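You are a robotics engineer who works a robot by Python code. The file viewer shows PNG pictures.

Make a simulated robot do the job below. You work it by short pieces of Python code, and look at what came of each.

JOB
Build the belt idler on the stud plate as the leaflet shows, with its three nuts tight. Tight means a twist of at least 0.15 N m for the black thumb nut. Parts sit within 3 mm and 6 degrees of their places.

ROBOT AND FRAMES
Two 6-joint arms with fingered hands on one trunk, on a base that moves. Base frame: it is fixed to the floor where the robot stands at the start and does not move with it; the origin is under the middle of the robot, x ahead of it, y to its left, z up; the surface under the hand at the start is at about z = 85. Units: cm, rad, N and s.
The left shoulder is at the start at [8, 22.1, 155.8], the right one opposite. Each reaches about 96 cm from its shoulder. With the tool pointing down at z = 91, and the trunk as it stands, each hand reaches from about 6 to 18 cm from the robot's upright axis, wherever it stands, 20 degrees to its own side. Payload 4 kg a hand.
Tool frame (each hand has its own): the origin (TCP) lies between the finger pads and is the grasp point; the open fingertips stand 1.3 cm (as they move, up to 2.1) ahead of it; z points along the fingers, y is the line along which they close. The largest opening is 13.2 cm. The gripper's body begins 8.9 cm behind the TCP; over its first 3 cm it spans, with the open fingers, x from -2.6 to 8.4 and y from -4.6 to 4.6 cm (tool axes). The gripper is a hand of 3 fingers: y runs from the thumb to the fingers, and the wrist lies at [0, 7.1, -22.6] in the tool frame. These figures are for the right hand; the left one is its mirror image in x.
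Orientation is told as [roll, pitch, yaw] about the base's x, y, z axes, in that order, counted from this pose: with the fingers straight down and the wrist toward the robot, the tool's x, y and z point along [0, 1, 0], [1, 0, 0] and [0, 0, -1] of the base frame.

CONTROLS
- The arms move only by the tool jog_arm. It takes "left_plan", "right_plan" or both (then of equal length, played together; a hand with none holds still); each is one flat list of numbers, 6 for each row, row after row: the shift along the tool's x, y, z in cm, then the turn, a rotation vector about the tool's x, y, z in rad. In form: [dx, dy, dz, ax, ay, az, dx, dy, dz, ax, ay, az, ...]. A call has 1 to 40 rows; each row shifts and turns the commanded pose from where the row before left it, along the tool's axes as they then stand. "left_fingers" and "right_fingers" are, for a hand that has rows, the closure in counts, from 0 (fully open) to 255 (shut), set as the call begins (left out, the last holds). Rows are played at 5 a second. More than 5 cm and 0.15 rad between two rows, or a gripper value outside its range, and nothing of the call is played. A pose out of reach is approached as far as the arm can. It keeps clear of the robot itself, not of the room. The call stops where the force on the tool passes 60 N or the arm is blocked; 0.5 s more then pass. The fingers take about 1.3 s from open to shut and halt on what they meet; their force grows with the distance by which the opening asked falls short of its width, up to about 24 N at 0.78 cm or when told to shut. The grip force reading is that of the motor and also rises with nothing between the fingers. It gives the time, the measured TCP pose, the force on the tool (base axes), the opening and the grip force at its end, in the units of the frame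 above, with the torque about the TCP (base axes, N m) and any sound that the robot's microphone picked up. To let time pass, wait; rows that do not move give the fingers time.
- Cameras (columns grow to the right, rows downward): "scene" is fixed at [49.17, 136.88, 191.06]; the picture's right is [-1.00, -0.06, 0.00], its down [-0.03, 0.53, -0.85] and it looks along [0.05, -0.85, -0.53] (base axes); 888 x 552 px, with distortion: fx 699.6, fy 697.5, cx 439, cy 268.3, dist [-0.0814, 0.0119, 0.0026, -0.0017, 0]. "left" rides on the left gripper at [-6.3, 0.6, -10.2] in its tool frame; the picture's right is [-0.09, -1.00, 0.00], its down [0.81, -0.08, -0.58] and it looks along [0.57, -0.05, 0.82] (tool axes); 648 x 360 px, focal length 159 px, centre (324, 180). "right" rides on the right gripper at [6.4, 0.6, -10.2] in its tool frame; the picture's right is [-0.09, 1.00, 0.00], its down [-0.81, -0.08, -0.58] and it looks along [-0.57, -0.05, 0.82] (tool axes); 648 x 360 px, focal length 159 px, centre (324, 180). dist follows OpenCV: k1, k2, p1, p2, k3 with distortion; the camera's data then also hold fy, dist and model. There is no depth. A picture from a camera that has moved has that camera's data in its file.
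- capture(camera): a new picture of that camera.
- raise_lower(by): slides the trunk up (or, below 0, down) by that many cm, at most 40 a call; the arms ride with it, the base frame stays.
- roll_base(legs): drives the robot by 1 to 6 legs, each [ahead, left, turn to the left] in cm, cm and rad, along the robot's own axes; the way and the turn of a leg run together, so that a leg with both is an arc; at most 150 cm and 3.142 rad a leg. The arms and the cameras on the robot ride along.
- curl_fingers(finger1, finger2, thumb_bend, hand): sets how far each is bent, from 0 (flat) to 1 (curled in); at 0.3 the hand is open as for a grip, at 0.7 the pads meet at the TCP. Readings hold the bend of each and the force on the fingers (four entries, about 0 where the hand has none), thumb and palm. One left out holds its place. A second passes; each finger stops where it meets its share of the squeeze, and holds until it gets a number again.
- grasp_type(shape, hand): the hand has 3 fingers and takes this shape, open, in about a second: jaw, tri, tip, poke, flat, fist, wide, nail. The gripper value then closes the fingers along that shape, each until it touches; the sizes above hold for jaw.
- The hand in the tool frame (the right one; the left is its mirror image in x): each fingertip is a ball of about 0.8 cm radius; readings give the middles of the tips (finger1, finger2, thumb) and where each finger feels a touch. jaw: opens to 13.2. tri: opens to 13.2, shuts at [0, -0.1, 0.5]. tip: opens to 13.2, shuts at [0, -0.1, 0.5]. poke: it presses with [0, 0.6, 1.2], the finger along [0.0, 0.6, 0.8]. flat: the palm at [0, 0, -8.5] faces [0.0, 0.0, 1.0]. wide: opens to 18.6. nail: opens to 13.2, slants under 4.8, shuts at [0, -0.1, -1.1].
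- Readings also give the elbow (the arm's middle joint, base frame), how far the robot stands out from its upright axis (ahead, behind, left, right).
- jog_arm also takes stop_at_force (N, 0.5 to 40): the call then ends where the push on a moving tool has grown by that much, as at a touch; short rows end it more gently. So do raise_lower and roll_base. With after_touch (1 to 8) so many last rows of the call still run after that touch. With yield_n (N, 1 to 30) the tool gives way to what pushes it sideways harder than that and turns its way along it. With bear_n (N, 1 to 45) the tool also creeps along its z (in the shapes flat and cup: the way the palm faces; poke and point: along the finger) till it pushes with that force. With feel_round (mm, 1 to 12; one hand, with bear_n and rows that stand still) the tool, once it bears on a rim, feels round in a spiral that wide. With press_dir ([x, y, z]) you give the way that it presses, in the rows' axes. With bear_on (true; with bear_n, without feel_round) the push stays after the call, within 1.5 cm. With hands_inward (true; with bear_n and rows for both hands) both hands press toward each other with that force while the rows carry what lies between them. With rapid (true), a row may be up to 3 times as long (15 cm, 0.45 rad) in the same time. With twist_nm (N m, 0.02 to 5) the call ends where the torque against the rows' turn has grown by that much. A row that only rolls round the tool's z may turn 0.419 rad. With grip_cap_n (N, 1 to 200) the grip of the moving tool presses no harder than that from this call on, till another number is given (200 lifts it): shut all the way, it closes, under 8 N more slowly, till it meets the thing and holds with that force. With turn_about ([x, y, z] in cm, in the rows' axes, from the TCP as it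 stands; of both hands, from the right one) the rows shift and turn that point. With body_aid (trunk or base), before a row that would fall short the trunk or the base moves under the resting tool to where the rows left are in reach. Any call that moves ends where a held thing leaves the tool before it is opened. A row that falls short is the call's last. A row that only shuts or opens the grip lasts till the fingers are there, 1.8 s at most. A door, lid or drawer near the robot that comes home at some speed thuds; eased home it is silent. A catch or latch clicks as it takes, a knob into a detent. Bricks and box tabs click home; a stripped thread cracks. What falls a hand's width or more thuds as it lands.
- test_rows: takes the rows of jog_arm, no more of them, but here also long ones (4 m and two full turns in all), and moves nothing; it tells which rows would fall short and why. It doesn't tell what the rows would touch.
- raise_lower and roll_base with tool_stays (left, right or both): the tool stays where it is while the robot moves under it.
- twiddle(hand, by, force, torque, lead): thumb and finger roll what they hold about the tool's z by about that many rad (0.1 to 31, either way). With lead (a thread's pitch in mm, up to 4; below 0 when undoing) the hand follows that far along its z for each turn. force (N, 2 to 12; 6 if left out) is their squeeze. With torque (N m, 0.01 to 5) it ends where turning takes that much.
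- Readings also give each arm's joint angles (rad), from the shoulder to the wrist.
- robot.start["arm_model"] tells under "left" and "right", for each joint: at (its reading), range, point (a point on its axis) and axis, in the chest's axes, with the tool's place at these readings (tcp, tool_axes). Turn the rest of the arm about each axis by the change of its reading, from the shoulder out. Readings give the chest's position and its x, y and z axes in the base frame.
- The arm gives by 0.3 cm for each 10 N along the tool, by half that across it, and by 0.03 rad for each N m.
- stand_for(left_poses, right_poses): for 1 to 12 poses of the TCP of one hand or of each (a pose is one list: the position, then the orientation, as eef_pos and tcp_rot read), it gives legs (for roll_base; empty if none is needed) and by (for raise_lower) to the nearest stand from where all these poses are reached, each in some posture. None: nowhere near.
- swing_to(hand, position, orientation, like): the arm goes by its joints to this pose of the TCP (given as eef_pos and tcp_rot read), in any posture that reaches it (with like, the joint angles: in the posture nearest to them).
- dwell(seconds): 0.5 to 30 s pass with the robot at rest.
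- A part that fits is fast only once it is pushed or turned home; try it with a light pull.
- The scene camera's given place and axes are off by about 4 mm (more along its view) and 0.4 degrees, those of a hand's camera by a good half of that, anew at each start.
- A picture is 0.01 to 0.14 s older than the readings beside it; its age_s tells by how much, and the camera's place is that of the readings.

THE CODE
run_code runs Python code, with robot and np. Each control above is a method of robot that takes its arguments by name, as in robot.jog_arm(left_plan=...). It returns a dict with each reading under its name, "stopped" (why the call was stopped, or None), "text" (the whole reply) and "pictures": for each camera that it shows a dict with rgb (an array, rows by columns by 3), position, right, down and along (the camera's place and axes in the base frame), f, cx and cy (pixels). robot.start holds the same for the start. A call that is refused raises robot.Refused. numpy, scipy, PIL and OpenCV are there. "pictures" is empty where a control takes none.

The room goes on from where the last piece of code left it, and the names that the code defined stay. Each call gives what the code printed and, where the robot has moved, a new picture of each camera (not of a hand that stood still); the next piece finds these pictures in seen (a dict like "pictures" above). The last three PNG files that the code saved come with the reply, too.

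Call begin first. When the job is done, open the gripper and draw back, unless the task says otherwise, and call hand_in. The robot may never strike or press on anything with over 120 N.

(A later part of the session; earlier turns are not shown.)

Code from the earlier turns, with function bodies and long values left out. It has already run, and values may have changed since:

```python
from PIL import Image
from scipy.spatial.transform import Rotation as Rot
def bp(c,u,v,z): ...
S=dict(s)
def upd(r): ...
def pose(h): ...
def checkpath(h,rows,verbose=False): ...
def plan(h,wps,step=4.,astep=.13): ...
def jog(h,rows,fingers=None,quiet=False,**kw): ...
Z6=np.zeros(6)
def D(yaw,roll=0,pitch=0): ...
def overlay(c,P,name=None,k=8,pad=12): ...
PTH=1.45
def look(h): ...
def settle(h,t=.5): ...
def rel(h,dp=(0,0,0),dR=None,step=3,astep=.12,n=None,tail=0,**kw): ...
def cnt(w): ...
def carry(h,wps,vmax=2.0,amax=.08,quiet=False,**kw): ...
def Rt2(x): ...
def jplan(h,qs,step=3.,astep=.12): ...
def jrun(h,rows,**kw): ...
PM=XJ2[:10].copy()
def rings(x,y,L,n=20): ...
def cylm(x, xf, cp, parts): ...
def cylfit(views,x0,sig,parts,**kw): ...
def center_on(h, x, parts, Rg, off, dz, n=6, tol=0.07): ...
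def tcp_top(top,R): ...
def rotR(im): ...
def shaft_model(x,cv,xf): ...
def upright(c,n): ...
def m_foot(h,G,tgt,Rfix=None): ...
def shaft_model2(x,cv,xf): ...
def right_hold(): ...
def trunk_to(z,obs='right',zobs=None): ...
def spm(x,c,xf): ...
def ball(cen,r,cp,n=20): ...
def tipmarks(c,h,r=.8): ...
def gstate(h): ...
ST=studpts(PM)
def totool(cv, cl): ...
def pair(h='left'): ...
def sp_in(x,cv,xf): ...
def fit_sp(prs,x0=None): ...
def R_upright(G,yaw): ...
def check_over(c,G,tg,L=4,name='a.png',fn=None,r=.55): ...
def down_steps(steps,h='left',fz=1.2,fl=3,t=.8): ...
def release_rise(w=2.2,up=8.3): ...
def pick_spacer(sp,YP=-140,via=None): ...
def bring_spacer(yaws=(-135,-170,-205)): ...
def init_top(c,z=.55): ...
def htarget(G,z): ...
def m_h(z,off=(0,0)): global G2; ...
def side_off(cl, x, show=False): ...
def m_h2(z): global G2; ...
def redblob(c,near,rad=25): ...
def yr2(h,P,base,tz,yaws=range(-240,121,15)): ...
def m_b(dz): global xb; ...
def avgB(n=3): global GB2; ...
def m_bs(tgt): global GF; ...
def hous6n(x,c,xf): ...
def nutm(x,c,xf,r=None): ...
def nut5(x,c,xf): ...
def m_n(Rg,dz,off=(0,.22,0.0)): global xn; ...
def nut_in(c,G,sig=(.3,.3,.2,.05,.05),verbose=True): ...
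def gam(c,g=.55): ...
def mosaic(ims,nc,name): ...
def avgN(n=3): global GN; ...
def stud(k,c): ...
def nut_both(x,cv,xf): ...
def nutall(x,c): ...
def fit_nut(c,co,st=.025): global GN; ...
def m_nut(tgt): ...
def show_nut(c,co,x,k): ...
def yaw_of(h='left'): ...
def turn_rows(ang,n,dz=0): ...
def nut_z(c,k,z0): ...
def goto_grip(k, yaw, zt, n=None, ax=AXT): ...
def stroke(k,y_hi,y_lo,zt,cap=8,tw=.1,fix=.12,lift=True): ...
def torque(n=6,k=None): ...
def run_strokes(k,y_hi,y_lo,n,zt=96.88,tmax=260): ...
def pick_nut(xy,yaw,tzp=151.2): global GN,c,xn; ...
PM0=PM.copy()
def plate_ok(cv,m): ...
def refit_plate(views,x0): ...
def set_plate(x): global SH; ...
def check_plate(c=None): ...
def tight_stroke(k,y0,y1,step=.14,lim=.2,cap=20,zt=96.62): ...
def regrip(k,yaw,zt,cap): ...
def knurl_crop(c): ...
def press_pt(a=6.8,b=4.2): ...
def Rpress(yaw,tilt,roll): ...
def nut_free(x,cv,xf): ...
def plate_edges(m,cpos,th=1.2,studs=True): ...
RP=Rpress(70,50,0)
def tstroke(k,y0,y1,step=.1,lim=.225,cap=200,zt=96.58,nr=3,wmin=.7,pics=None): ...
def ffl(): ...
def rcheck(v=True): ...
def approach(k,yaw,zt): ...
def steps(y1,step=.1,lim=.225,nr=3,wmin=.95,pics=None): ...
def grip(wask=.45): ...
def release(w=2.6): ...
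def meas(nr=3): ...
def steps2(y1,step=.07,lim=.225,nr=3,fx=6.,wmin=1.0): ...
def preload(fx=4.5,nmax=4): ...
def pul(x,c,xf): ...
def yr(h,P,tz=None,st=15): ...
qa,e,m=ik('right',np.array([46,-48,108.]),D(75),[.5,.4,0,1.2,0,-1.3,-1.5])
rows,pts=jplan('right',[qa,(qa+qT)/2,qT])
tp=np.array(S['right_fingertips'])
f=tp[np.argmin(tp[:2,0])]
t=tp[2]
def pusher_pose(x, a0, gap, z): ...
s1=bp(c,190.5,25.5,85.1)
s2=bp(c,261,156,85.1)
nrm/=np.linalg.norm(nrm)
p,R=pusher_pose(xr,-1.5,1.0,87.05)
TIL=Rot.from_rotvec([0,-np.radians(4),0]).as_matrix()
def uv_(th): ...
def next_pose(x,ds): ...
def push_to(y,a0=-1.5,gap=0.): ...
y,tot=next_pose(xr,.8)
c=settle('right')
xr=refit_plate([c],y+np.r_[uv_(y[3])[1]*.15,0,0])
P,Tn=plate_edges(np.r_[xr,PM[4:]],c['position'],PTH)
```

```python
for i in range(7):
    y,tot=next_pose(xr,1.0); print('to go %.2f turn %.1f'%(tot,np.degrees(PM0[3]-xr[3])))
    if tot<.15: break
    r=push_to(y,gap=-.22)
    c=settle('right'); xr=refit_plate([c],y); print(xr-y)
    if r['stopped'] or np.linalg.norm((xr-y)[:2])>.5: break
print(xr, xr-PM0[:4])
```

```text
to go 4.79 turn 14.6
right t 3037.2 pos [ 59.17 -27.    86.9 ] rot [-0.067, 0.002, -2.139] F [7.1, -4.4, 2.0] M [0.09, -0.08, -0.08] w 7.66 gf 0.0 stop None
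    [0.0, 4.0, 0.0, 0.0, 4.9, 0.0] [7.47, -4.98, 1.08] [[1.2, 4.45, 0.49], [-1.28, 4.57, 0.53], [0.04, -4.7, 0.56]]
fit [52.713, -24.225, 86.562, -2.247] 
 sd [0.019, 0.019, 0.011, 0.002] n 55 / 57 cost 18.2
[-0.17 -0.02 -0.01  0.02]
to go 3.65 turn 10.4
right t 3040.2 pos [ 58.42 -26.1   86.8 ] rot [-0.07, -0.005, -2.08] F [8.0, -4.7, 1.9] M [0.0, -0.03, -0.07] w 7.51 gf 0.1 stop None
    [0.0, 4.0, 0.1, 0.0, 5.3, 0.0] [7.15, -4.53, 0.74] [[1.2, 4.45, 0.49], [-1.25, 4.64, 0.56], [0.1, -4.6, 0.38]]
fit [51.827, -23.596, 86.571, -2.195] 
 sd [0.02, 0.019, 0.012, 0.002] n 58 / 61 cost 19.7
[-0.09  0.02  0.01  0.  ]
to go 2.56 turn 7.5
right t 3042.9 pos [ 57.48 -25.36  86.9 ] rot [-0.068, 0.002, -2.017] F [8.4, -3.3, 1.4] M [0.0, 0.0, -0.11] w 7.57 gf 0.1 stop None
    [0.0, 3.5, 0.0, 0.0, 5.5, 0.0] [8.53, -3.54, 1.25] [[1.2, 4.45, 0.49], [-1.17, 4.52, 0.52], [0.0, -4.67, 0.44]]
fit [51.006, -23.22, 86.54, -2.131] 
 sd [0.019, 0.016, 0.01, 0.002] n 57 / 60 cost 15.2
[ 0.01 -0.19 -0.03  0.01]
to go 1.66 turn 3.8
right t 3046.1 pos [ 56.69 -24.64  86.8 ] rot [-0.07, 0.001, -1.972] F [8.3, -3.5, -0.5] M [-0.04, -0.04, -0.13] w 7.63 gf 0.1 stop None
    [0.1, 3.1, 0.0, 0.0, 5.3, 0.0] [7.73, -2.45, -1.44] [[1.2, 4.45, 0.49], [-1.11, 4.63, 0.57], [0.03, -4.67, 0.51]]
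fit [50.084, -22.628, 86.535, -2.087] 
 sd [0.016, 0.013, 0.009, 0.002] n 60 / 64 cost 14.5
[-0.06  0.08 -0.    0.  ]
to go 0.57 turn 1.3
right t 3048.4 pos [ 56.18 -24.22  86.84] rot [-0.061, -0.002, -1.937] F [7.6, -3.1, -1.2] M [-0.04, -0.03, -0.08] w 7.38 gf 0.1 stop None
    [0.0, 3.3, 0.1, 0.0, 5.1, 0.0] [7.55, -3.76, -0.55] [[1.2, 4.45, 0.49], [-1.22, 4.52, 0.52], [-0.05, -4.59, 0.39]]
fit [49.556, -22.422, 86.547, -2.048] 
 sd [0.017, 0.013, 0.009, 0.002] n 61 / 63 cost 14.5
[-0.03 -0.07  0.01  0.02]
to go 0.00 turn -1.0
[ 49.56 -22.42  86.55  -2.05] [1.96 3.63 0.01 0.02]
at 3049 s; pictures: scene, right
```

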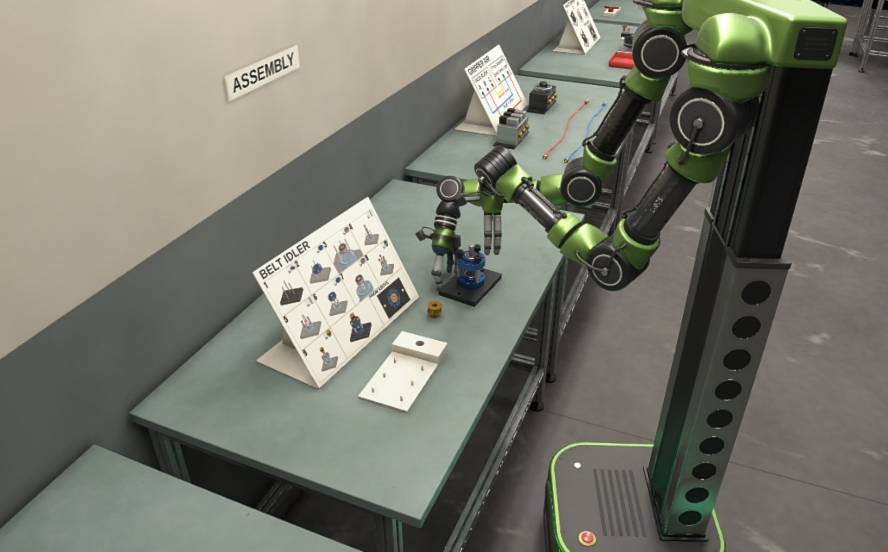

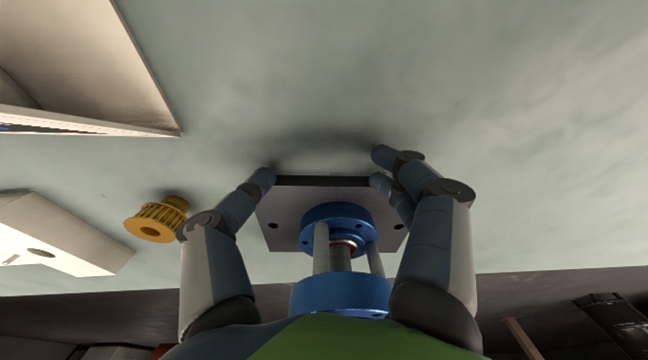

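```python
u,v=uv_(xr[3])
rel('right',np.r_[v*1.3,0],step=.4,tail=1)
rel('right',np.r_[v*1.0,14],step=2,stop_at_force=4,tail=1)
carry('right',[([57,-36,103],D(-125))],vmax=2.5)
c=settle('right'); xr=refit_plate([c],xr); set_plate(xr)
jog('left',[Z6]*7,fingers=cnt(1.2),quiet=True)
carry('left',[([50,-13,102],D(110))],vmax=2.5)
cl=settle('left'); xl=refit_plate([cl],xr); print(xl-xr,S['left_fingertips'])
RL2=D(116); tp=np.array(S['left_fingertips']); u,v=uv_(xl[3]); print([round((RL2@t)[:2]@u,2) for t in tp])
pc=np.r_[xl[:2]-u*(8+.8+1.0),86.9]; f2=tp[np.argmax([(RL2@t)[:2]@u for t in tp])]; p=pc-RL2@np.r_[f2[:2],0]; print(p,f2)
print(checkpath('left',plan('left',[(p+[0,0,14],RL2),(p,RL2),(p+np.r_[u*5.5,0],RL2)],2)))
```

```text
right t 3050.2 pos [ 57.   -24.48  87.07] rot [-0.069, -0.001, -1.932] F [0.4, 0.6, -0.2] M [-0.01, 0.01, 0.0] w 7.46 gf 0.1 stop None
right t 3056.3 pos [ 57.84 -25.   100.96] rot [-0.069, -0.001, -1.932] F [-0.4, -0.2, 1.2] M [-0.02, -0.02, 0.03] w 7.46 gf 0.2 stop None
right t 3058.4 pos [ 57.2  -36.12 102.89] rot [-0.007, 0.0, -2.184] F [-0.1, 0.3, -0.7] M [0.0, 0.02, 0.04] w 7.46 gf 0.1 stop None
fit [49.511, -22.514, 86.541, -2.053] 
 sd [0.022, 0.018, 0.019, 0.003] n 74 / 78 cost 27.7
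plate [ 49.51 -22.51  86.54  -2.05] turned deg 0.7 moved [1.91 3.54 0.  ]
left t 3063.8 pos [ 50.03 -12.87 102.25] rot [0.002, 0.001, 1.917] F [0.2, 0.2, 0.7] M [0.01, 0.01, -0.01] w 1.24 gf 0.1 stop None
fit [49.446, -22.48, 86.551, -2.046] 
 sd [0.01, 0.01, 0.019, 0.002] n 64 / 72 cost 7.2
[-0.07  0.03  0.01  0.01] [[-1.18, 1.41, 0.45], [1.17, 1.4, 0.47], [-0.05, -1.53, 0.31]]
[np.float64(-1.79), np.float64(0.1), np.float64(0.88)]
[ 53.22 -12.41  86.9 ] [-0.05 -1.53  0.31]
(np.float64(0.0), np.float64(0.4), array([-0.69,  0.41,  0.  ,  1.01,  0.38, -0.8 ,  2.53]))
at 3064 s; pictures: scene, right, left
```

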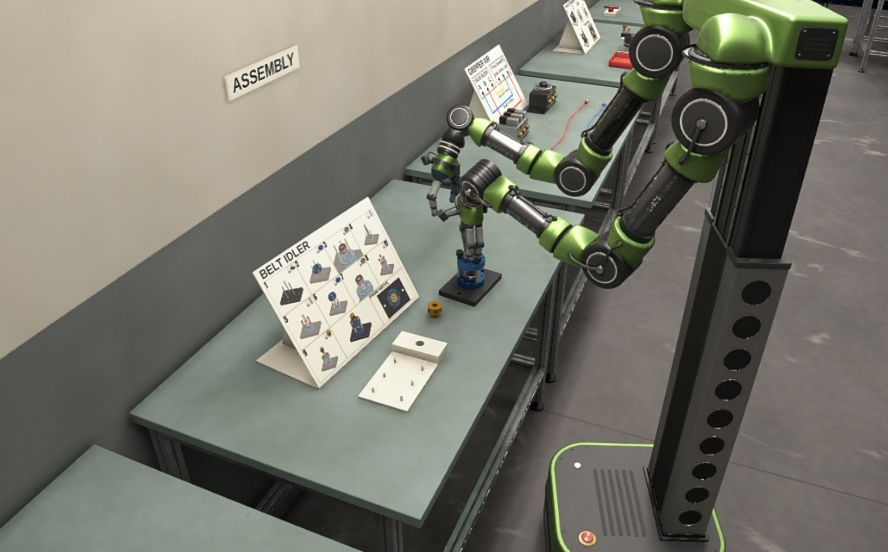

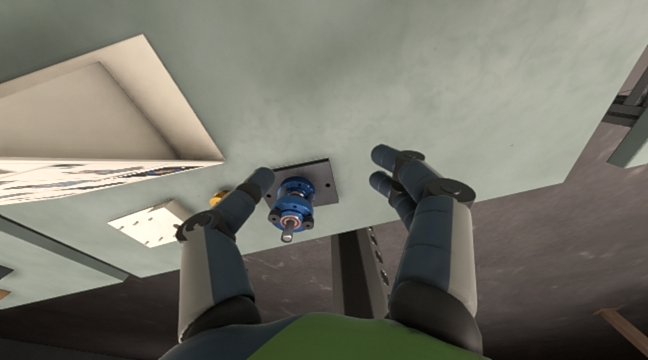

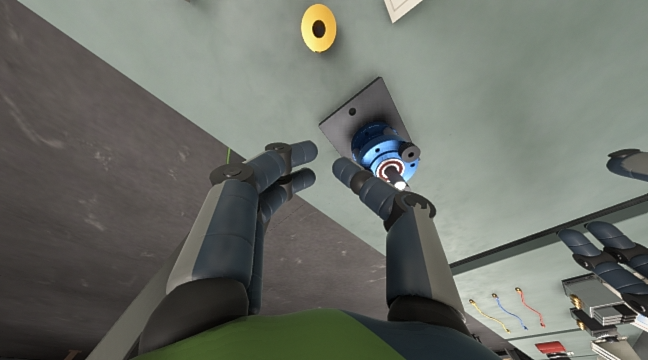

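```python
carry('left',[(p+[0,0,13],RL2),(p+[0,0,2.5],RL2)],vmax=2.5)
c=settle('left'); xl=refit_plate([c],xl)
def thumb_to(x,gap,boff=0,step=.15,f=12):
    c=look('left'); u,v=uv_(x[3]); pc=np.r_[x[:2]-u*(8+.8+gap)+v*boff,86.85]; p=pc-RL2@np.r_[f2[:2],0]
    r=rel('left',p-c['tp'],RL2@c['tR'].T,step=step,stop_at_force=f,tail=2); print('    ',ffl(),S['left_mean force']); return r
thumb_to(xl,1.0,step=.5,f=3)
u0,v0=uv_(PM0[3])
for i in range(7):
    togo=(PM0[:2]-xl[:2])@u0; print('to go %.2f side %.2f turn %.1f'%(togo,(PM0[:2]-xl[:2])@v0,np.degrees(PM0[3]-xl[3])))
    if togo<.15: break
    y=xl.copy(); ds=min(1.0,togo); y[:2]+=(PM0[:2]-xl[:2])*ds/togo
    boff=float(np.clip(-(PM0[3]-xl[3])/max(togo,1.)*100,-1.5,1.5))
    r=thumb_to(y,-.2,boff)
    c=settle('left'); xl=refit_plate([c],y); print(xl-y,'boff',boff)
    if r['stopped'] or np.linalg.norm((xl-y)[:2])>.6: break
P,Tn=plate_edges(np.r_[xl,PM[4:]],c['position'],PTH); overlay(c,P,'a.png',k=6)
```

```text
left t 3065.8 pos [ 53.42 -12.39  99.91] rot [-0.004, 0.001, 2.021] F [-0.4, -0.8, -0.1] M [0.01, -0.01, 0.0] w 1.24 gf 0.1 stop None
left t 3068.1 pos [ 53.03 -12.43  89.3 ] rot [0.001, 0.001, 2.029] F [0.4, -0.4, 0.2] M [0.02, -0.01, 0.0] w 1.24 gf 0.1 stop None
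fit [49.517, -22.412, 86.548, -2.046] 
 sd [0.007, 0.011, 0.012, 0.001] n 58 / 63 cost 6.8
left t 3070.1 pos [ 53.28 -12.52  86.78] rot [0.001, 0.001, 2.029] F [-0.8, 0.8, 0.4] M [0.02, 0.0, 0.02] w 1.24 gf 0.0 stop None
     [0.1 0.  0.1] [-0.12, -0.32, 0.17]
to go 4.12 side 0.04 turn -1.1
left t 3073.7 pos [ 53.16 -14.23  86.96] rot [0.001, 0.003, 2.025] F [3.4, 8.5, 4.2] M [-0.08, 0.0, 0.11] w 1.24 gf 0.0 stop None
     [ 0.   0.1 10.6] [3.07, 9.2, 4.49]
fit [49.139, -23.512, 86.624, -2.081] 
 sd [0.012, 0.022, 0.011, 0.002] n 49 / 56 cost 25.7
[ 0.09 -0.22  0.08 -0.03] boff 0.4456700349972824
to go 2.97 side -0.15 turn 0.9
left t 3077.3 pos [ 51.85 -15.36  86.67] rot [-0.001, 0.004, 2.027] F [5.4, 6.8, 3.6] M [-0.09, -0.04, 0.21] w 1.22 gf 0.0 stop None
     [0.  0.  9.9] [6.35, 6.57, 3.94]
fit [48.319, -24.639, 86.504, -2.064] 
 sd [0.01, 0.019, 0.009, 0.001] n 52 / 54 cost 9.5
[-0.3  -0.27 -0.12  0.02] boff -0.5360899699219746
to go 1.59 side 0.03 turn -0.0
left t 3080.7 pos [ 51.13 -16.39  86.66] rot [0.001, -0.007, 2.021] F [4.0, 9.6, 4.2] M [-0.08, -0.02, 0.12] w 1.32 gf 0.1 stop None
     [ 0.   0.  10.3] [4.3, 9.51, 3.7]
fit [47.639, -25.646, 86.603, -2.06] 
 sd [0.009, 0.016, 0.01, 0.001] n 50 / 55 cost 13.4
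[-0.23 -0.12  0.1   0.  ] boff 0.05077110830256893
to go 0.38 side 0.16 turn -0.3
left t 3083.2 pos [ 51.28 -17.19  86.74] rot [0.004, -0.001, 2.026] F [1.0, 9.9, 3.9] M [-0.07, -0.01, 0.06] w 1.22 gf 0.1 stop None
     [ 0.1  0.  10.3] [1.63, 9.51, 3.94]
fit [47.308, -26.637, 86.587, -2.08] 
 sd [0.035, 0.065, 0.017, 0.002] n 44 / 49 cost 32.1
[-0.29 -0.58 -0.02 -0.02] boff 0.5024952562022289
at 3084 s; pictures: scene, left, a.png
```

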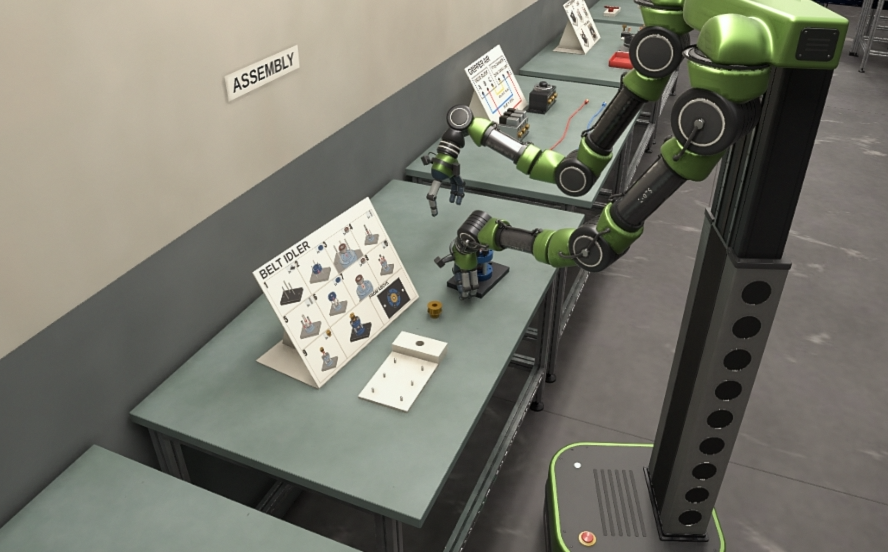

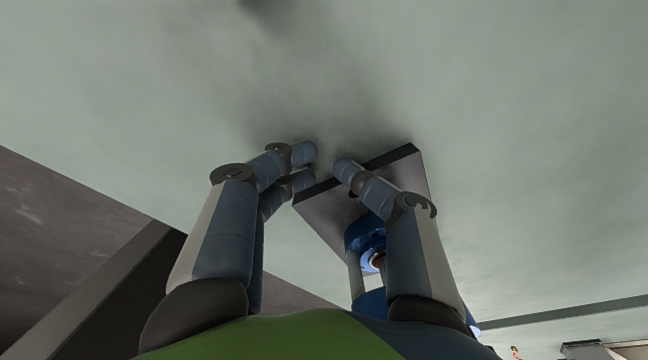

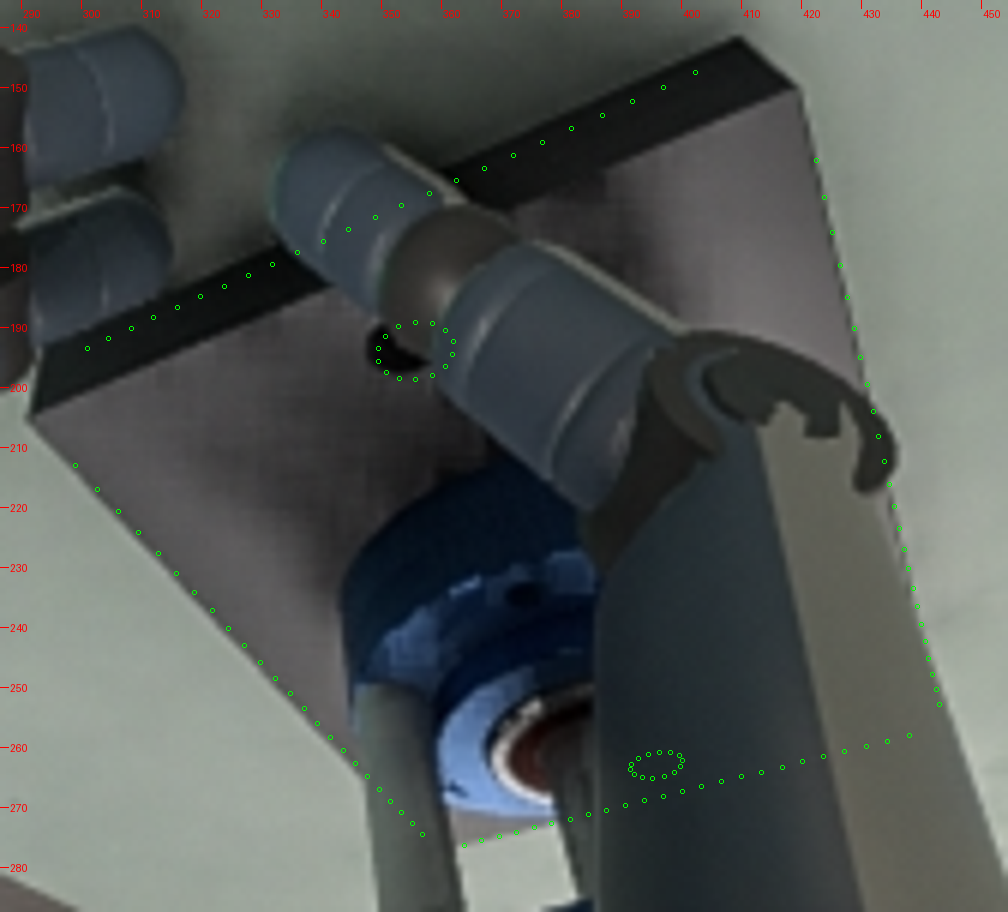

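```python
rel('left',np.r_[-u0*1.5,0],step=.4,tail=1)
rel('left',[0,0,15],step=2,stop_at_force=4,tail=1)
carry('right',[([54,-42,104],D(-125))],vmax=2.5)
jog('left',[Z6]*5,fingers=cnt(7),quiet=True)
X=[]
for p_,yw in (([48,-23,102],80),([46,-25,102],100),([48,-25,101],70)):
    carry('left',[(p_,D(yw))],vmax=2.5,quiet=True); cl=settle('left'); X.append(refit_plate([cl],X[-1] if X else PM0[:4]+[-.2,-.3,0,0]))
X=np.array(X); print(X-PM0[:4]); set_plate(X.mean(0))
sc=robot.capture(camera='scene')['pictures']['scene']; s0=robot.start['pictures']['scene']
a=Image.fromarray(s0['rgb']).crop((435,235,520,315)).resize((850,800),Image.BICUBIC); b=Image.fromarray(sc['rgb']).crop((435,235,520,315)).resize((850,800),Image.BICUBIC)
mosaic([a,b],2,'a.png')
```

```text
left t 3085.5 pos [ 51.95 -16.49  86.53] rot [0.006, 0.002, 2.02] F [0.0, -1.4, 1.7] M [-0.04, 0.01, -0.02] w 1.33 gf 0.0 stop None
left t 3092.0 pos [ 51.96 -16.4  101.61] rot [0.008, -0.001, 2.021] F [0.4, -0.7, 0.7] M [-0.04, 0.0, 0.0] w 1.22 gf 0.1 stop None
right t 3093.7 pos [ 53.77 -42.04 103.96] rot [0.006, 0.002, -2.18] F [0.1, -0.1, 0.4] M [0.01, 0.02, -0.02] w 7.46 gf 0.1 stop None
fit [47.317, -26.655, 86.552, -2.1] 
 sd [0.008, 0.008, 0.017, 0.001] n 80 / 80 cost 15.9
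fit [47.41, -26.542, 86.533, -2.092] 
 sd [0.007, 0.008, 0.016, 0.001] n 80 / 85 cost 9.9
fit [47.301, -26.512, 86.562, -2.1] 
 sd [0.008, 0.008, 0.015, 0.001] n 87 / 87 cost 16.6
[[-0.28 -0.6   0.02 -0.04]
 [-0.19 -0.49 -0.   -0.03]
 [-0.3  -0.46  0.03 -0.04]]
plate [ 47.34 -26.57  86.54  -2.1 ] turned deg -1.86 moved [-0.25 -0.52  0.  ]
at 3104 s; pictures: scene, right, left, a.png
```

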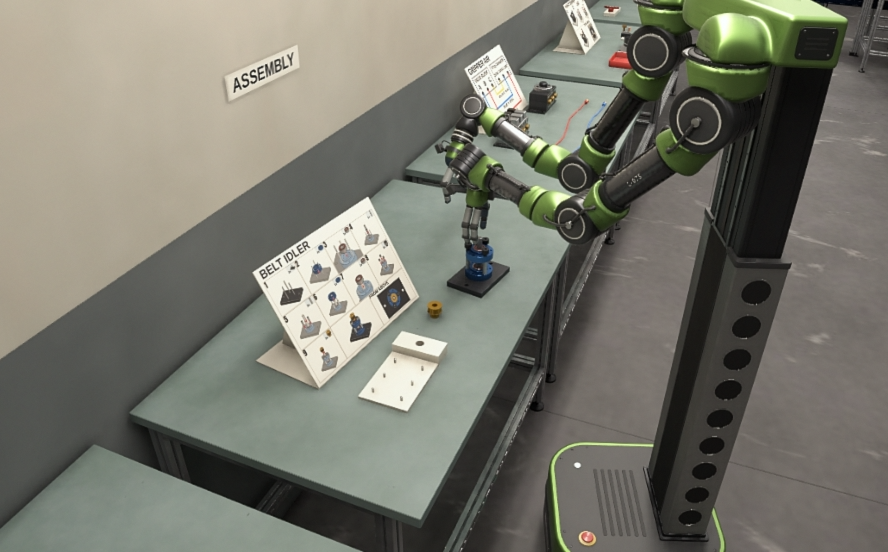

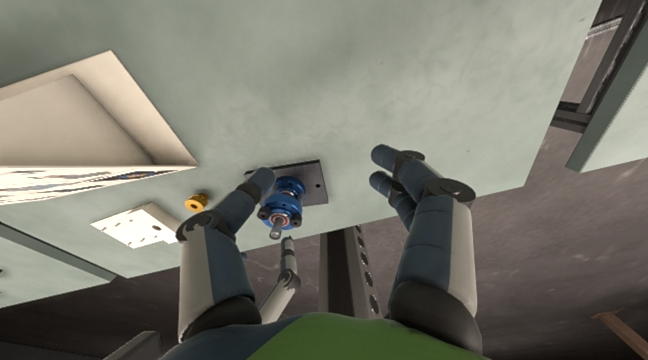

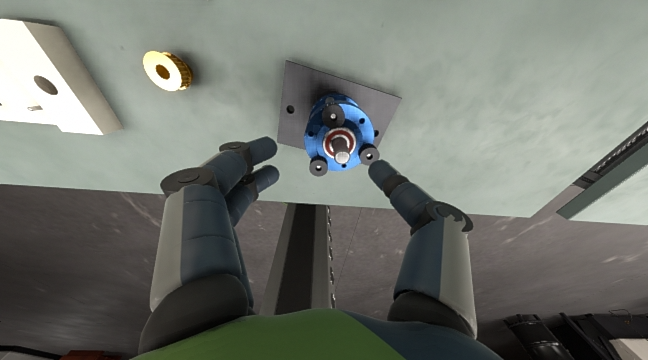

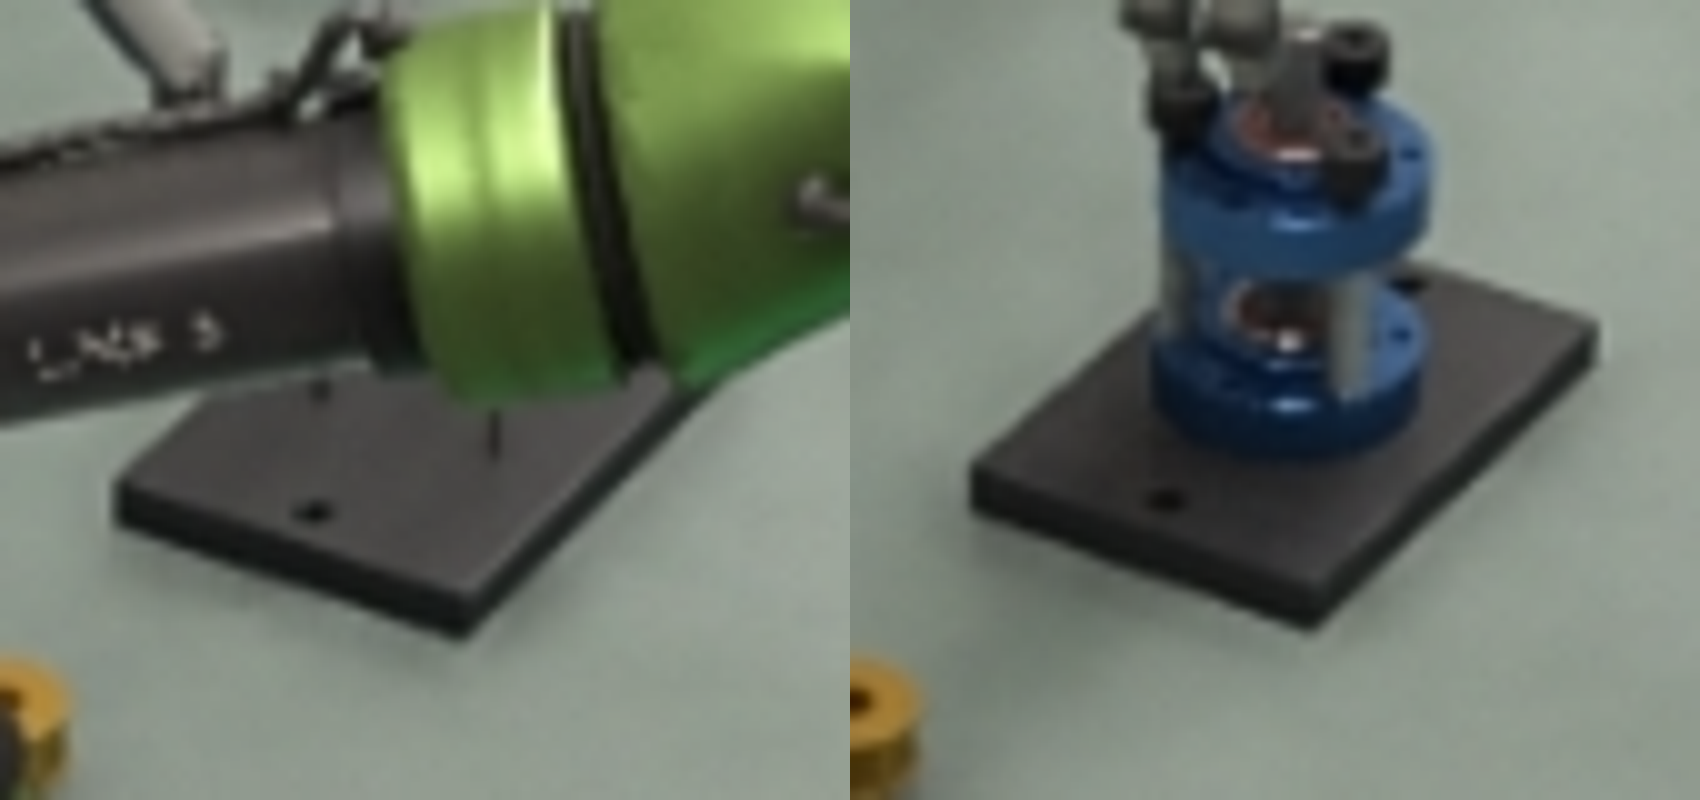

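```python
carry('left',[([48,-16,104],D(80))],vmax=2.5,quiet=True)
carry('right',[([52,-45,106],D(-141))],vmax=2.5,quiet=True)
jog('right',[Z6]*6,fingers=255,quiet=True)
q0=np.array(S['right_joint angles'])
rows,pts=jplan('right',[(qa+q0)/2,qa]); P=np.array([p for p,R in pts]); print(len(rows),P.min(0),P.max(0),checkpath('right',rows))
assert P[:,2].min()>103 and P[:,1].max()<-42
jrun('right',rows)
PP=press_pt(6.7,3.6); pP=PP+[0,-.1,.85]-RP@[0,.1,.4]; print(pP)
carry('right',[(pP+[0,-6,9],RP)],vmax=2.5)
carry('right',[(pP+[0,0,1.5],RP)],vmax=1.5)
c=settle('right'); xr=refit_plate([c],PM[:4]+[.1,-.2,0,0]); print(xr-PM[:4])
```

```text
38 [ 46.29 -54.32 105.79] [ 59.84 -46.36 110.55] (np.float64(0.0), np.float64(0.14), array([ 0.44,  0.26,  0.  ,  1.85, -0.73, -1.87, -2.05]))
right t 3120.1 pos [ 46.26 -48.02 107.76] rot [0.0, -0.004, 1.303] F [0.5, -0.2, 0.0] M [0.02, -0.01, 0.0] w 0.0 gf 23.4 stop None
[ 46.97 -34.58  87.63]
right t 3123.0 pos [ 47.01 -40.33  96.46] rot [0.0, -0.694, 1.221] F [0.3, -0.4, 0.9] M [-0.02, 0.02, 0.01] w 0.0 gf 24.1 stop None
right t 3125.4 pos [ 46.93 -34.7   89.34] rot [0.005, -0.702, 1.219] F [-0.4, -0.5, 0.4] M [-0.02, -0.02, -0.01] w 0.0 gf 23.6 stop None
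fit [47.428, -26.658, 86.501, -2.095] 
 sd [0.006, 0.012, 0.013, 0.001] n 59 / 69 cost 18.9
[ 0.09 -0.09 -0.04  0.  ]
at 3126 s; pictures: scene, right, left
```

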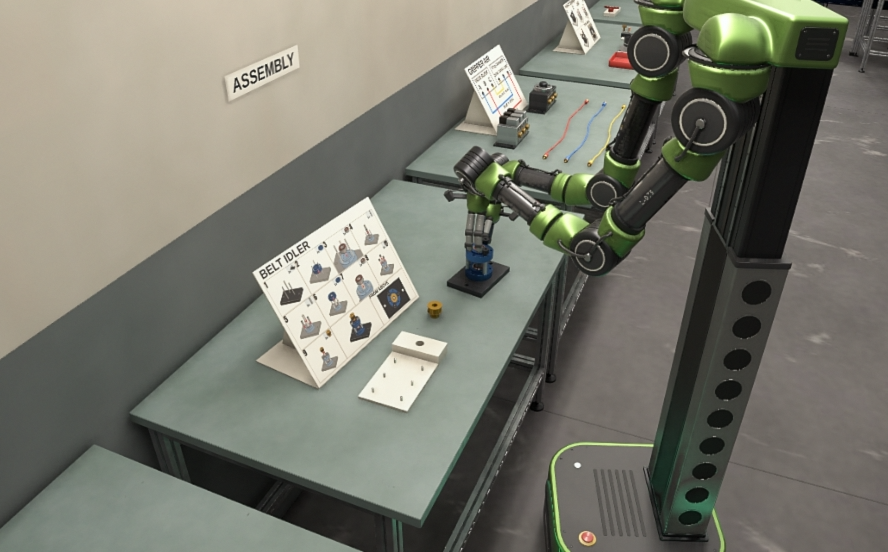

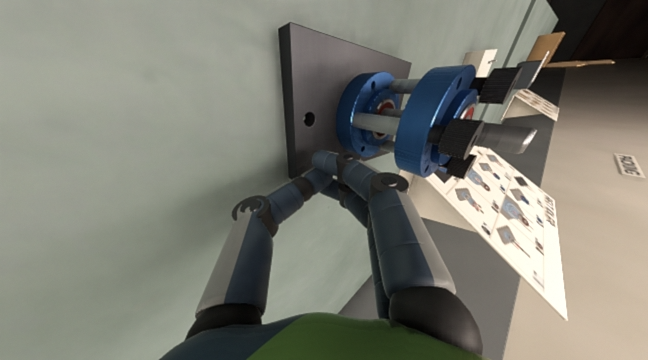

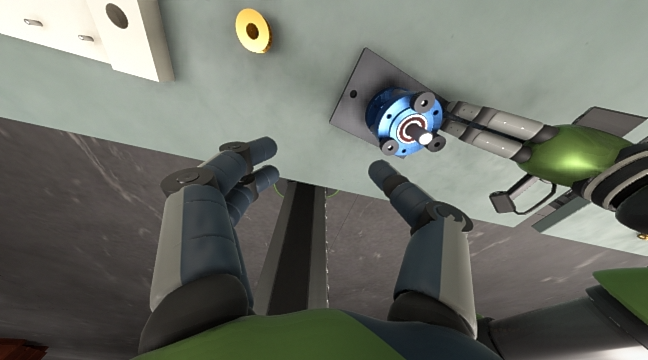

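```python
rel('right',[0,0,-2.3],step=.2,stop_at_force=3)
R=pose('right')[1]
jog('right',[Z6]*14,bear_n=14,press_dir=list(R.T@[0,0,-1]))
r=upd(robot.dwell(seconds=1)); print(r['right_mean force']); gstate('right')
XR0=refit_plate([settle('right')],xr); print(XR0-PM[:4])
def test_nut(k,tries,zt=96.56,goal=.19,wask=.45):
    for i,(y0,y1) in enumerate(tries):
        if i: release()
        c=approach(k,y0,zt); jog('left',[Z6]*3,fingers=cnt(1.9),quiet=True); M0=grip(wask)
        tp=np.array(S['left_fingertips'])
        if abs(M0)<.06 and tp[:2,1].min()>1.05 and S['left_gripper_width']>1.05:
            preload(); b=steps2(y1,fx=7,lim=goal+.005,nr=2)
            if b>goal:
                m=meas(5); print('HOLDS',m[:3])
                if min(m[:2])>goal-.012: return m
        else: jog('left',[Z6]*3,fingers=cnt(1.5),quiet=True); gstate('left')
jog('left',[Z6]*4,fingers=cnt(2.6),quiet=True)
carry('left',[(np.r_[ST[2][:2],103],D(71))],vmax=2.5,quiet=True)
goto_grip(2,71,100,n=3); goto_grip(2,71,98,n=3)
m1=test_nut(2,[(71,44),(64,42),(68,42)])
```

```text
right t 3128.8 pos [ 46.87 -34.65  87.73] rot [0.005, -0.702, 1.219] F [-0.5, 0.5, 3.7] M [0.0, 0.04, 0.0] w 0.0 gf 9.9 stop stopped in row 12 (right hand): the force on the tool changed by as much as was asked; the commanded pose now lies on the row's line, as far along as the tool got
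right t 3131.8 pos [ 46.87 -34.7   87.48] rot [0.002, -0.703, 1.222] F [-1.9, -0.3, 14.2] M [0.07, 0.01, -0.01] w 0.0 gf 4.7 stop None
[-2.23, -0.14, 13.94]
   tips [[1.22, 0.48, 0.52], [-1.2, 0.54, 0.47], [0.04, 0.11, 0.06]] F [0.0, 0.1, 0.0, 0.0, 18.4, 0.0] gf 4.5 w 0.0 touch [None, None, [0.07, -0.14, 0.6]]
fit [47.348, -26.627, 86.54, -2.095] 
 sd [0.005, 0.011, 0.012, 0.001] n 58 / 67 cost 10.4
[ 0.01 -0.06  0.    0.  ]
e [-0.01  0.01  0.06] regd [-0.04  0.07 -0.01 -0.  ] ztop 96.35 [0.1 0.  0. ]
   tips [[-1.19, 1.43, 0.57], [1.24, 1.16, 0.51], [0.04, -1.4, 0.34]] F [8.2, 6.8, 0.0, 0.0, 13.7, 0.1] gf 15.0 w 1.15 touch [[-0.82, 0.96, 0.49], [0.75, 0.88, 0.45], [-0.04, -0.66, 0.3]]
   F [-1.23  0.24 -0.26] M [0.02, -0.01, -0.025] about stud -0.028 Mz list [-0.03, -0.02] [8.4, 6.7, 0.0, 0.0, 13.8, 0.0]
   preload [ 4.1  0.9 -0.1]
  yaw 67.3 M 0.049 Mc 0.044 Ft [ 2.7  1.4 -0.3] cen [-0.08  0.35] r 1.00 w 1.19 [12.4 11.7 18.7] ty [ 1.39  1.13 -1.19] sx 0.01  
  yaw 63.7 M 0.127 Mc 0.121 Ft [5.9 2.9 0. ] cen [-0.08  0.3 ] r 0.94 w 1.19 [12.  16.1 18.4] ty [ 1.39  1.13 -1.19] sx -0.05  
  yaw 59.8 M 0.161 Mc 0.150 Ft [6.  2.3 0. ] cen [-0.09  0.4 ] r 0.96 w 1.19 [12.2 18.8 18.6] ty [ 1.39  1.13 -1.19] sx -0.06  
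  yaw 56.0 M 0.191 Mc 0.189 Ft [ 5.8  1.2 -0.2] cen [-0.1   0.25] r 1.02 w 1.17 [13.2 21.6 19.5] ty [ 1.39  1.13 -1.19] sx -0.08  
  yaw 52.3 M 0.207 Mc 0.205 Ft [7.5 0.1 0. ] cen [-0.07  0.27] r 1.02 w 1.16 [13.  23.9 20.6] ty [ 1.39  1.13 -1.29] sx -0.09  
   rcheck shift [-0.  0.] turn 0.01 n 57 rightF [-1.8, -0.7, 13.2]
HOLDS (np.float64(0.21627645414389896), np.float64(0.21162443294570502), array([7.49, 0.43, 0.12]))
at 3163 s; pictures: scene, right, left
```

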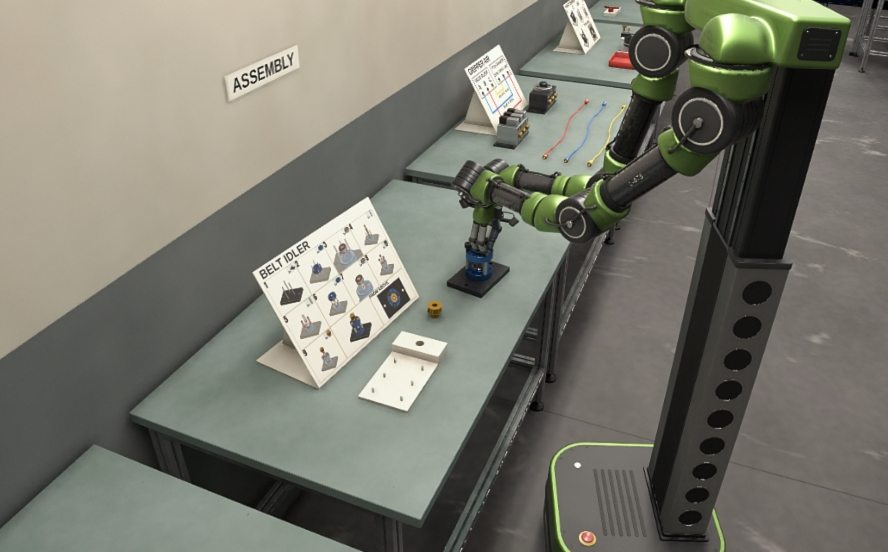

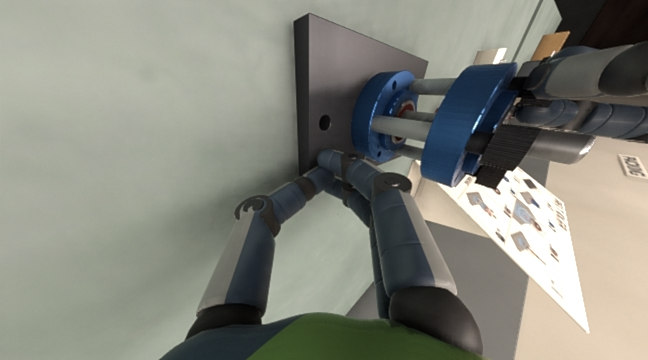

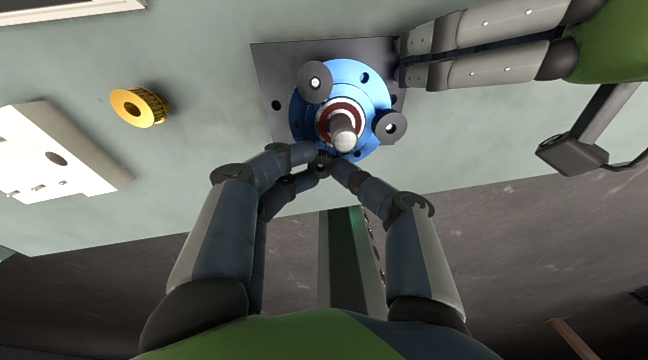

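```python
release(); goto_grip(2,yaw_of(),100.5,n=4)
print(checkpath('left',plan('left',[(np.r_[ST[1][:2],100.5],D(81)),(np.r_[ST[1][:2],96.56],D(81)),(np.r_[ST[1][:2],96.56],D(56))],2)))
goto_grip(1,81,100.5,n=6); goto_grip(1,81,98,n=3)
m3=test_nut(1,[(81,57),(75,56),(84,58)])
```

```text
release 2.71 [0.1 0.1 0. ] [-0.3, -0.5, 0.5] R [-1.1, 0.4, 12.8] [[1.22, 0.48, 0.52], [-1.2, 0.54, 0.47], [0.04, 0.11, 0.06]]
(np.float64(0.0), np.float64(0.49), array([-0.74,  0.84,  0.  ,  0.53,  0.72, -1.33,  1.56]))
e [-0.1  -0.12 -0.05] regd [-0.06  0.01  0.05 -0.  ] ztop 96.33 [0.  0.  0.1]
   tips [[-1.19, 1.22, 0.59], [1.24, 1.12, 0.41], [0.04, -1.25, 0.3]] F [7.6, 8.8, 0.1, 0.1, 14.9, 0.0] gf 15.8 w 0.99 touch [[-0.78, 1.04, 0.51], [1.18, 0.87, 0.88], [-0.02, -0.72, 0.29]]
   F [ 2.06 -2.03  0.1 ] M [0.045, -0.055, -0.05] about stud -0.045 Mz list [-0.06, -0.04] [7.5, 8.8, 0.0, 0.0, 14.9, 0.0]
   tips [[-1.15, 1.45, 0.54], [1.15, 1.32, 0.54], [0.0, -1.55, 0.37]] F [0.3, 0.1, 0.1, 0.0, 0.2, 0.1] gf 0.1 w 1.41 touch [[-0.85, 1.07, 0.53], [1.15, 0.97, 0.87], [0.04, -0.79, 0.3]]
   release 2.66 [0.1 0.1 0.1] [-0.2, -0.2, 0.5] R [-2.2, -1.3, 14.0] [[1.25, 0.5, 0.5], [-1.17, 0.44, 0.49], [0.04, 0.11, 0.06]]
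e [ 0.04 -0.04  0.01] regd [-0.03 -0.02  0.02  0.  ] ztop 96.34 [0.  0.  0.1]
   tips [[-1.24, 1.27, 0.35], [1.16, 1.18, 0.49], [-0.04, -1.26, 0.29]] F [11.4, 13.6, 0.1, 0.1, 22.0, 0.0] gf 24.2 w 1.24 touch [[-0.75, 0.97, 0.35], [0.73, 0.9, 0.54], [0.07, -0.73, 0.27]]
   F [-0.4  -1.96  0.03] M [0.03, 0.005, 0.025] about stud 0.025 Mz list [0.02, 0.03] [11.4, 13.6, 0.0, 0.1, 22.1, 0.0]
   preload [ 1.1 -1.  -0.3]
  yaw 71.4 M 0.050 Mc 0.048 Ft [ 4.2 -0.5  0.1] cen [0.11 0.27] r 0.96 w 1.2 [ 9.2 16.7 21.2] ty [ 1.19  1.34 -1.27] sx 0.01  
  yaw 67.8 M 0.095 Mc 0.093 Ft [ 4.2 -0.9  0. ] cen [0.03 0.27] r 1.00 w 1.22 [10.4 17.  22. ] ty [ 1.19  1.27 -1.27] sx -0.02  
  yaw 63.9 M 0.101 Mc 0.099 Ft [ 5.8 -1.5 -0.9] cen [0.03 0.26] r 1.03 w 1.2 [11.1 17.7 21.9] ty [ 1.19  1.17 -1.27] sx -0.06  
  yaw 60.3 M 0.129 Mc 0.127 Ft [ 8.6 -2.  -1.6] cen [0.   0.27] r 0.96 w 1.24 [11.4 19.1 21.9] ty [ 1.19  1.12 -1.27] sx -0.08  
  yaw 56.4 M 0.151 Mc 0.153 Ft [10.  -1.  -2.4] cen [-0.08  0.23] r 1.02 w 1.24 [11.6 21.2 21.4] ty [ 1.32  1.12 -1.27] sx -0.06  
   rcheck shift [-0.09  0.02] turn 0.10 n 55 rightF [-1.0, -1.0, 12.4]
   release 2.51 [0.  0.1 0. ] [1.0, 0.4, 1.9] R [-1.7, -2.5, 8.0] [[1.21, 1.17, 0.76], [-1.2, 1.12, 0.81], [0.02, 0.17, 0.02]]
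e [ 0.02  0.11 -0.04] regd [-0.17  0.12 -0.05  0.  ] ztop 96.38 [0.1 0.1 0.1]
   tips [[-1.2, 1.61, 0.55], [1.2, 1.38, 0.5], [0.0, -1.47, 0.37]] F [0.0, 0.0, 0.0, 0.0, 0.0, 0.0] gf 17.8 w 1.02 touch [[-0.76, 0.98, 0.32], [0.77, 0.79, 0.41], [-0.09, -0.79, 0.25]]
   F [-2.39  1.38  2.19] M [0.06, 0.005, 0.055] about stud 0.049 Mz list [0.08, 0.03] [0.1, 0.0, 0.0, 0.0, 0.0, 0.0]
   tips [[-1.21, 1.78, 0.65], [1.2, 1.38, 0.5], [0.01, -1.61, 0.39]] F [0.0, 0.0, 0.1, 0.0, 0.0, 0.0] gf 0.0 w 1.49 touch [[-0.76, 0.98, 0.32], [0.77, 0.79, 0.41], [-0.09, -0.79, 0.25]]
at 3223 s; pictures: scene, left
```

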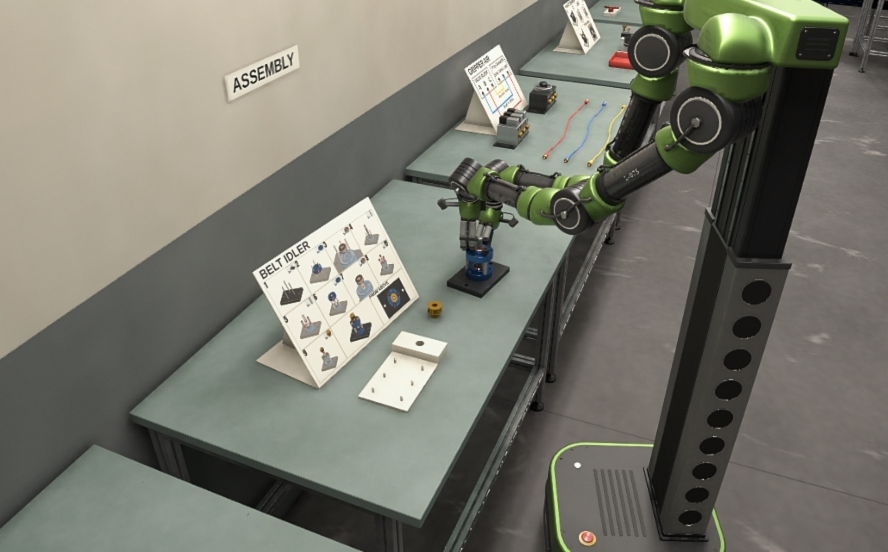

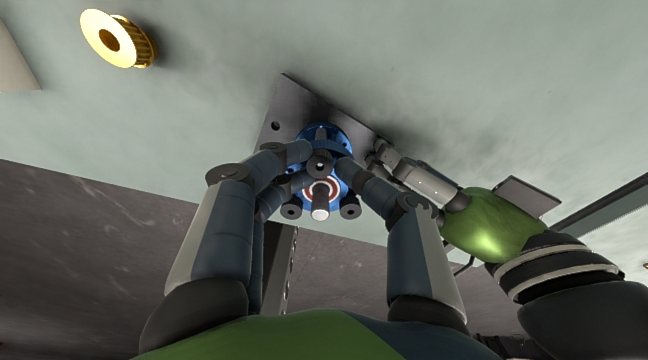

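```python
release(); rcheck()
print(checkpath('left',plan('left',[(np.r_[ST[1][:2],96.56],D(70)),(np.r_[ST[1][:2],96.56],D(48))],2)))
r=upd(robot.dwell(seconds=1)); print(r['right_mean force'],S['right_fingertips'])
if r['right_mean force'][2]<11:
    jog('right',[Z6]*12,bear_n=14,press_dir=list(pose('right')[1].T@[0,0,-1]))
    XR0=refit_plate([settle('right')],XR0)
m3=test_nut(1,[(69,48),(66,48)],zt=96.6)
```

```text
release 2.61 [0.2 0.  0. ] [0.3, -0.5, 0.5] R [0.4, 2.7, 9.6] [[1.18, -0.14, 0.26], [-1.14, -0.24, 0.12], [0.0, 0.27, 0.08]]
   rcheck shift [0.03 0.01] turn 0.05 n 63 rightF [-0.2, -2.4, 8.5]
(np.float64(0.0), np.float64(0.34), array([-0.74,  0.92,  0.  ,  0.37,  0.72, -1.36,  1.4 ]))
[-0.59, -2.02, 8.53] [[1.22, 0.03, 0.28], [-1.16, 0.03, 0.16], [0.07, 0.2, 0.11]]
right t 3231.6 pos [ 47.04 -35.02  87.5 ] rot [-0.006, -0.706, 1.227] F [-2.0, -2.4, 13.4] M [0.07, 0.05, 0.07] w 0.0 gf 4.6 stop None
fit [47.393, -26.599, 86.514, -2.094] 
 sd [0.007, 0.016, 0.012, 0.001] n 46 / 52 cost 9.0
e [-0.01 -0.    0.  ] regd [ 0.08  0.06 -0.03  0.  ] ztop 96.36 [0.1 0.  0.1]
   tips [[-1.2, 1.36, 0.51], [1.22, 1.41, 0.44], [0.03, -1.26, 0.36]] F [5.8, 7.6, 0.0, 0.1, 12.7, 0.0] gf 13.1 w 1.03 touch [[-0.68, 0.99, 0.52], [0.86, 0.94, 0.54], [0.04, -0.77, 0.44]]
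   F [-0.05 -0.46 -0.09] M [0.03, 0.0, -0.02] about stud -0.020 Mz list [-0.02, -0.02] [5.8, 7.6, 0.1, 0.1, 12.7, 0.0]
   tips [[-1.17, 1.57, 0.37], [1.17, 1.52, 0.65], [-0.03, -1.57, 0.28]] F [0.3, 0.3, 0.0, 0.0, 0.3, 0.0] gf 0.1 w 1.62 touch [[-0.55, 1.09, 0.37], None, None]
   release 2.53 [0.1 0.  0. ] [0.4, 0.2, -0.6] R [-1.8, -2.2, 12.5] [[1.22, 0.03, 0.28], [-1.13, 0.03, 0.19], [0.07, 0.2, 0.11]]
e [-0.03 -0.02 -0.02] regd [0.   0.06 0.   0.  ] ztop 96.31 [0.1 0.  0. ]
   tips [[-1.17, 1.27, 0.4], [1.18, 1.12, 0.35], [-0.06, -1.23, 0.14]] F [11.3, 10.8, 0.0, 0.1, 22.0, 0.0] gf 24.0 w 1.44 touch [[-0.78, 0.94, 0.43], [0.75, 0.88, 0.36], [-0.05, -0.72, 0.1]]
   F [-1.1  -2.04  0.18] M [0.035, -0.01, -0.025] about stud -0.026 Mz list [0.0, -0.05] [11.2, 10.9, 0.1, 0.0, 22.2, 0.0]
   preload [ 3.3 -2.6 -0. ]
  yaw 61.7 M 0.058 Mc 0.058 Ft [ 7.  -2.1 -0.4] cen [-0.03  0.26] r 0.99 w 1.39 [11.  15.2 23.1] ty [ 1.27  1.12 -1.25] sx 0.03  
  yaw 57.4 M 0.088 Mc 0.084 Ft [ 9.1 -1.2 -1.3] cen [-0.02  0.29] r 1.00 w 1.39 [11.3 17.2 22.4] ty [ 1.27  1.06 -1.25] sx 0.03  
  yaw 52.9 M 0.150 Mc 0.155 Ft [ 5.9 -1.8  0.2] cen [-0.1   0.19] r 1.03 w 1.34 [11.3 17.9 21.1] ty [ 1.27  0.95 -1.25] sx 0.06  
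  yaw 48.7 M 0.229 Mc 0.234 Ft [ 8.4 -1.6 -1.4] cen [-0.12  0.22] r 1.00 w 1.34 [11.7 22.8 24. ] ty [ 1.27  0.95 -1.25] sx 0.04  
   rcheck shift [-0.01 -0.  ] turn 0.00 n 57 rightF [0.1, -2.6, 11.3]
HOLDS (np.float64(0.2210340731937261), np.float64(0.23285782706157584), array([ 8.59, -1.72, -1.42]))
at 3272 s; pictures: scene, right, left
```

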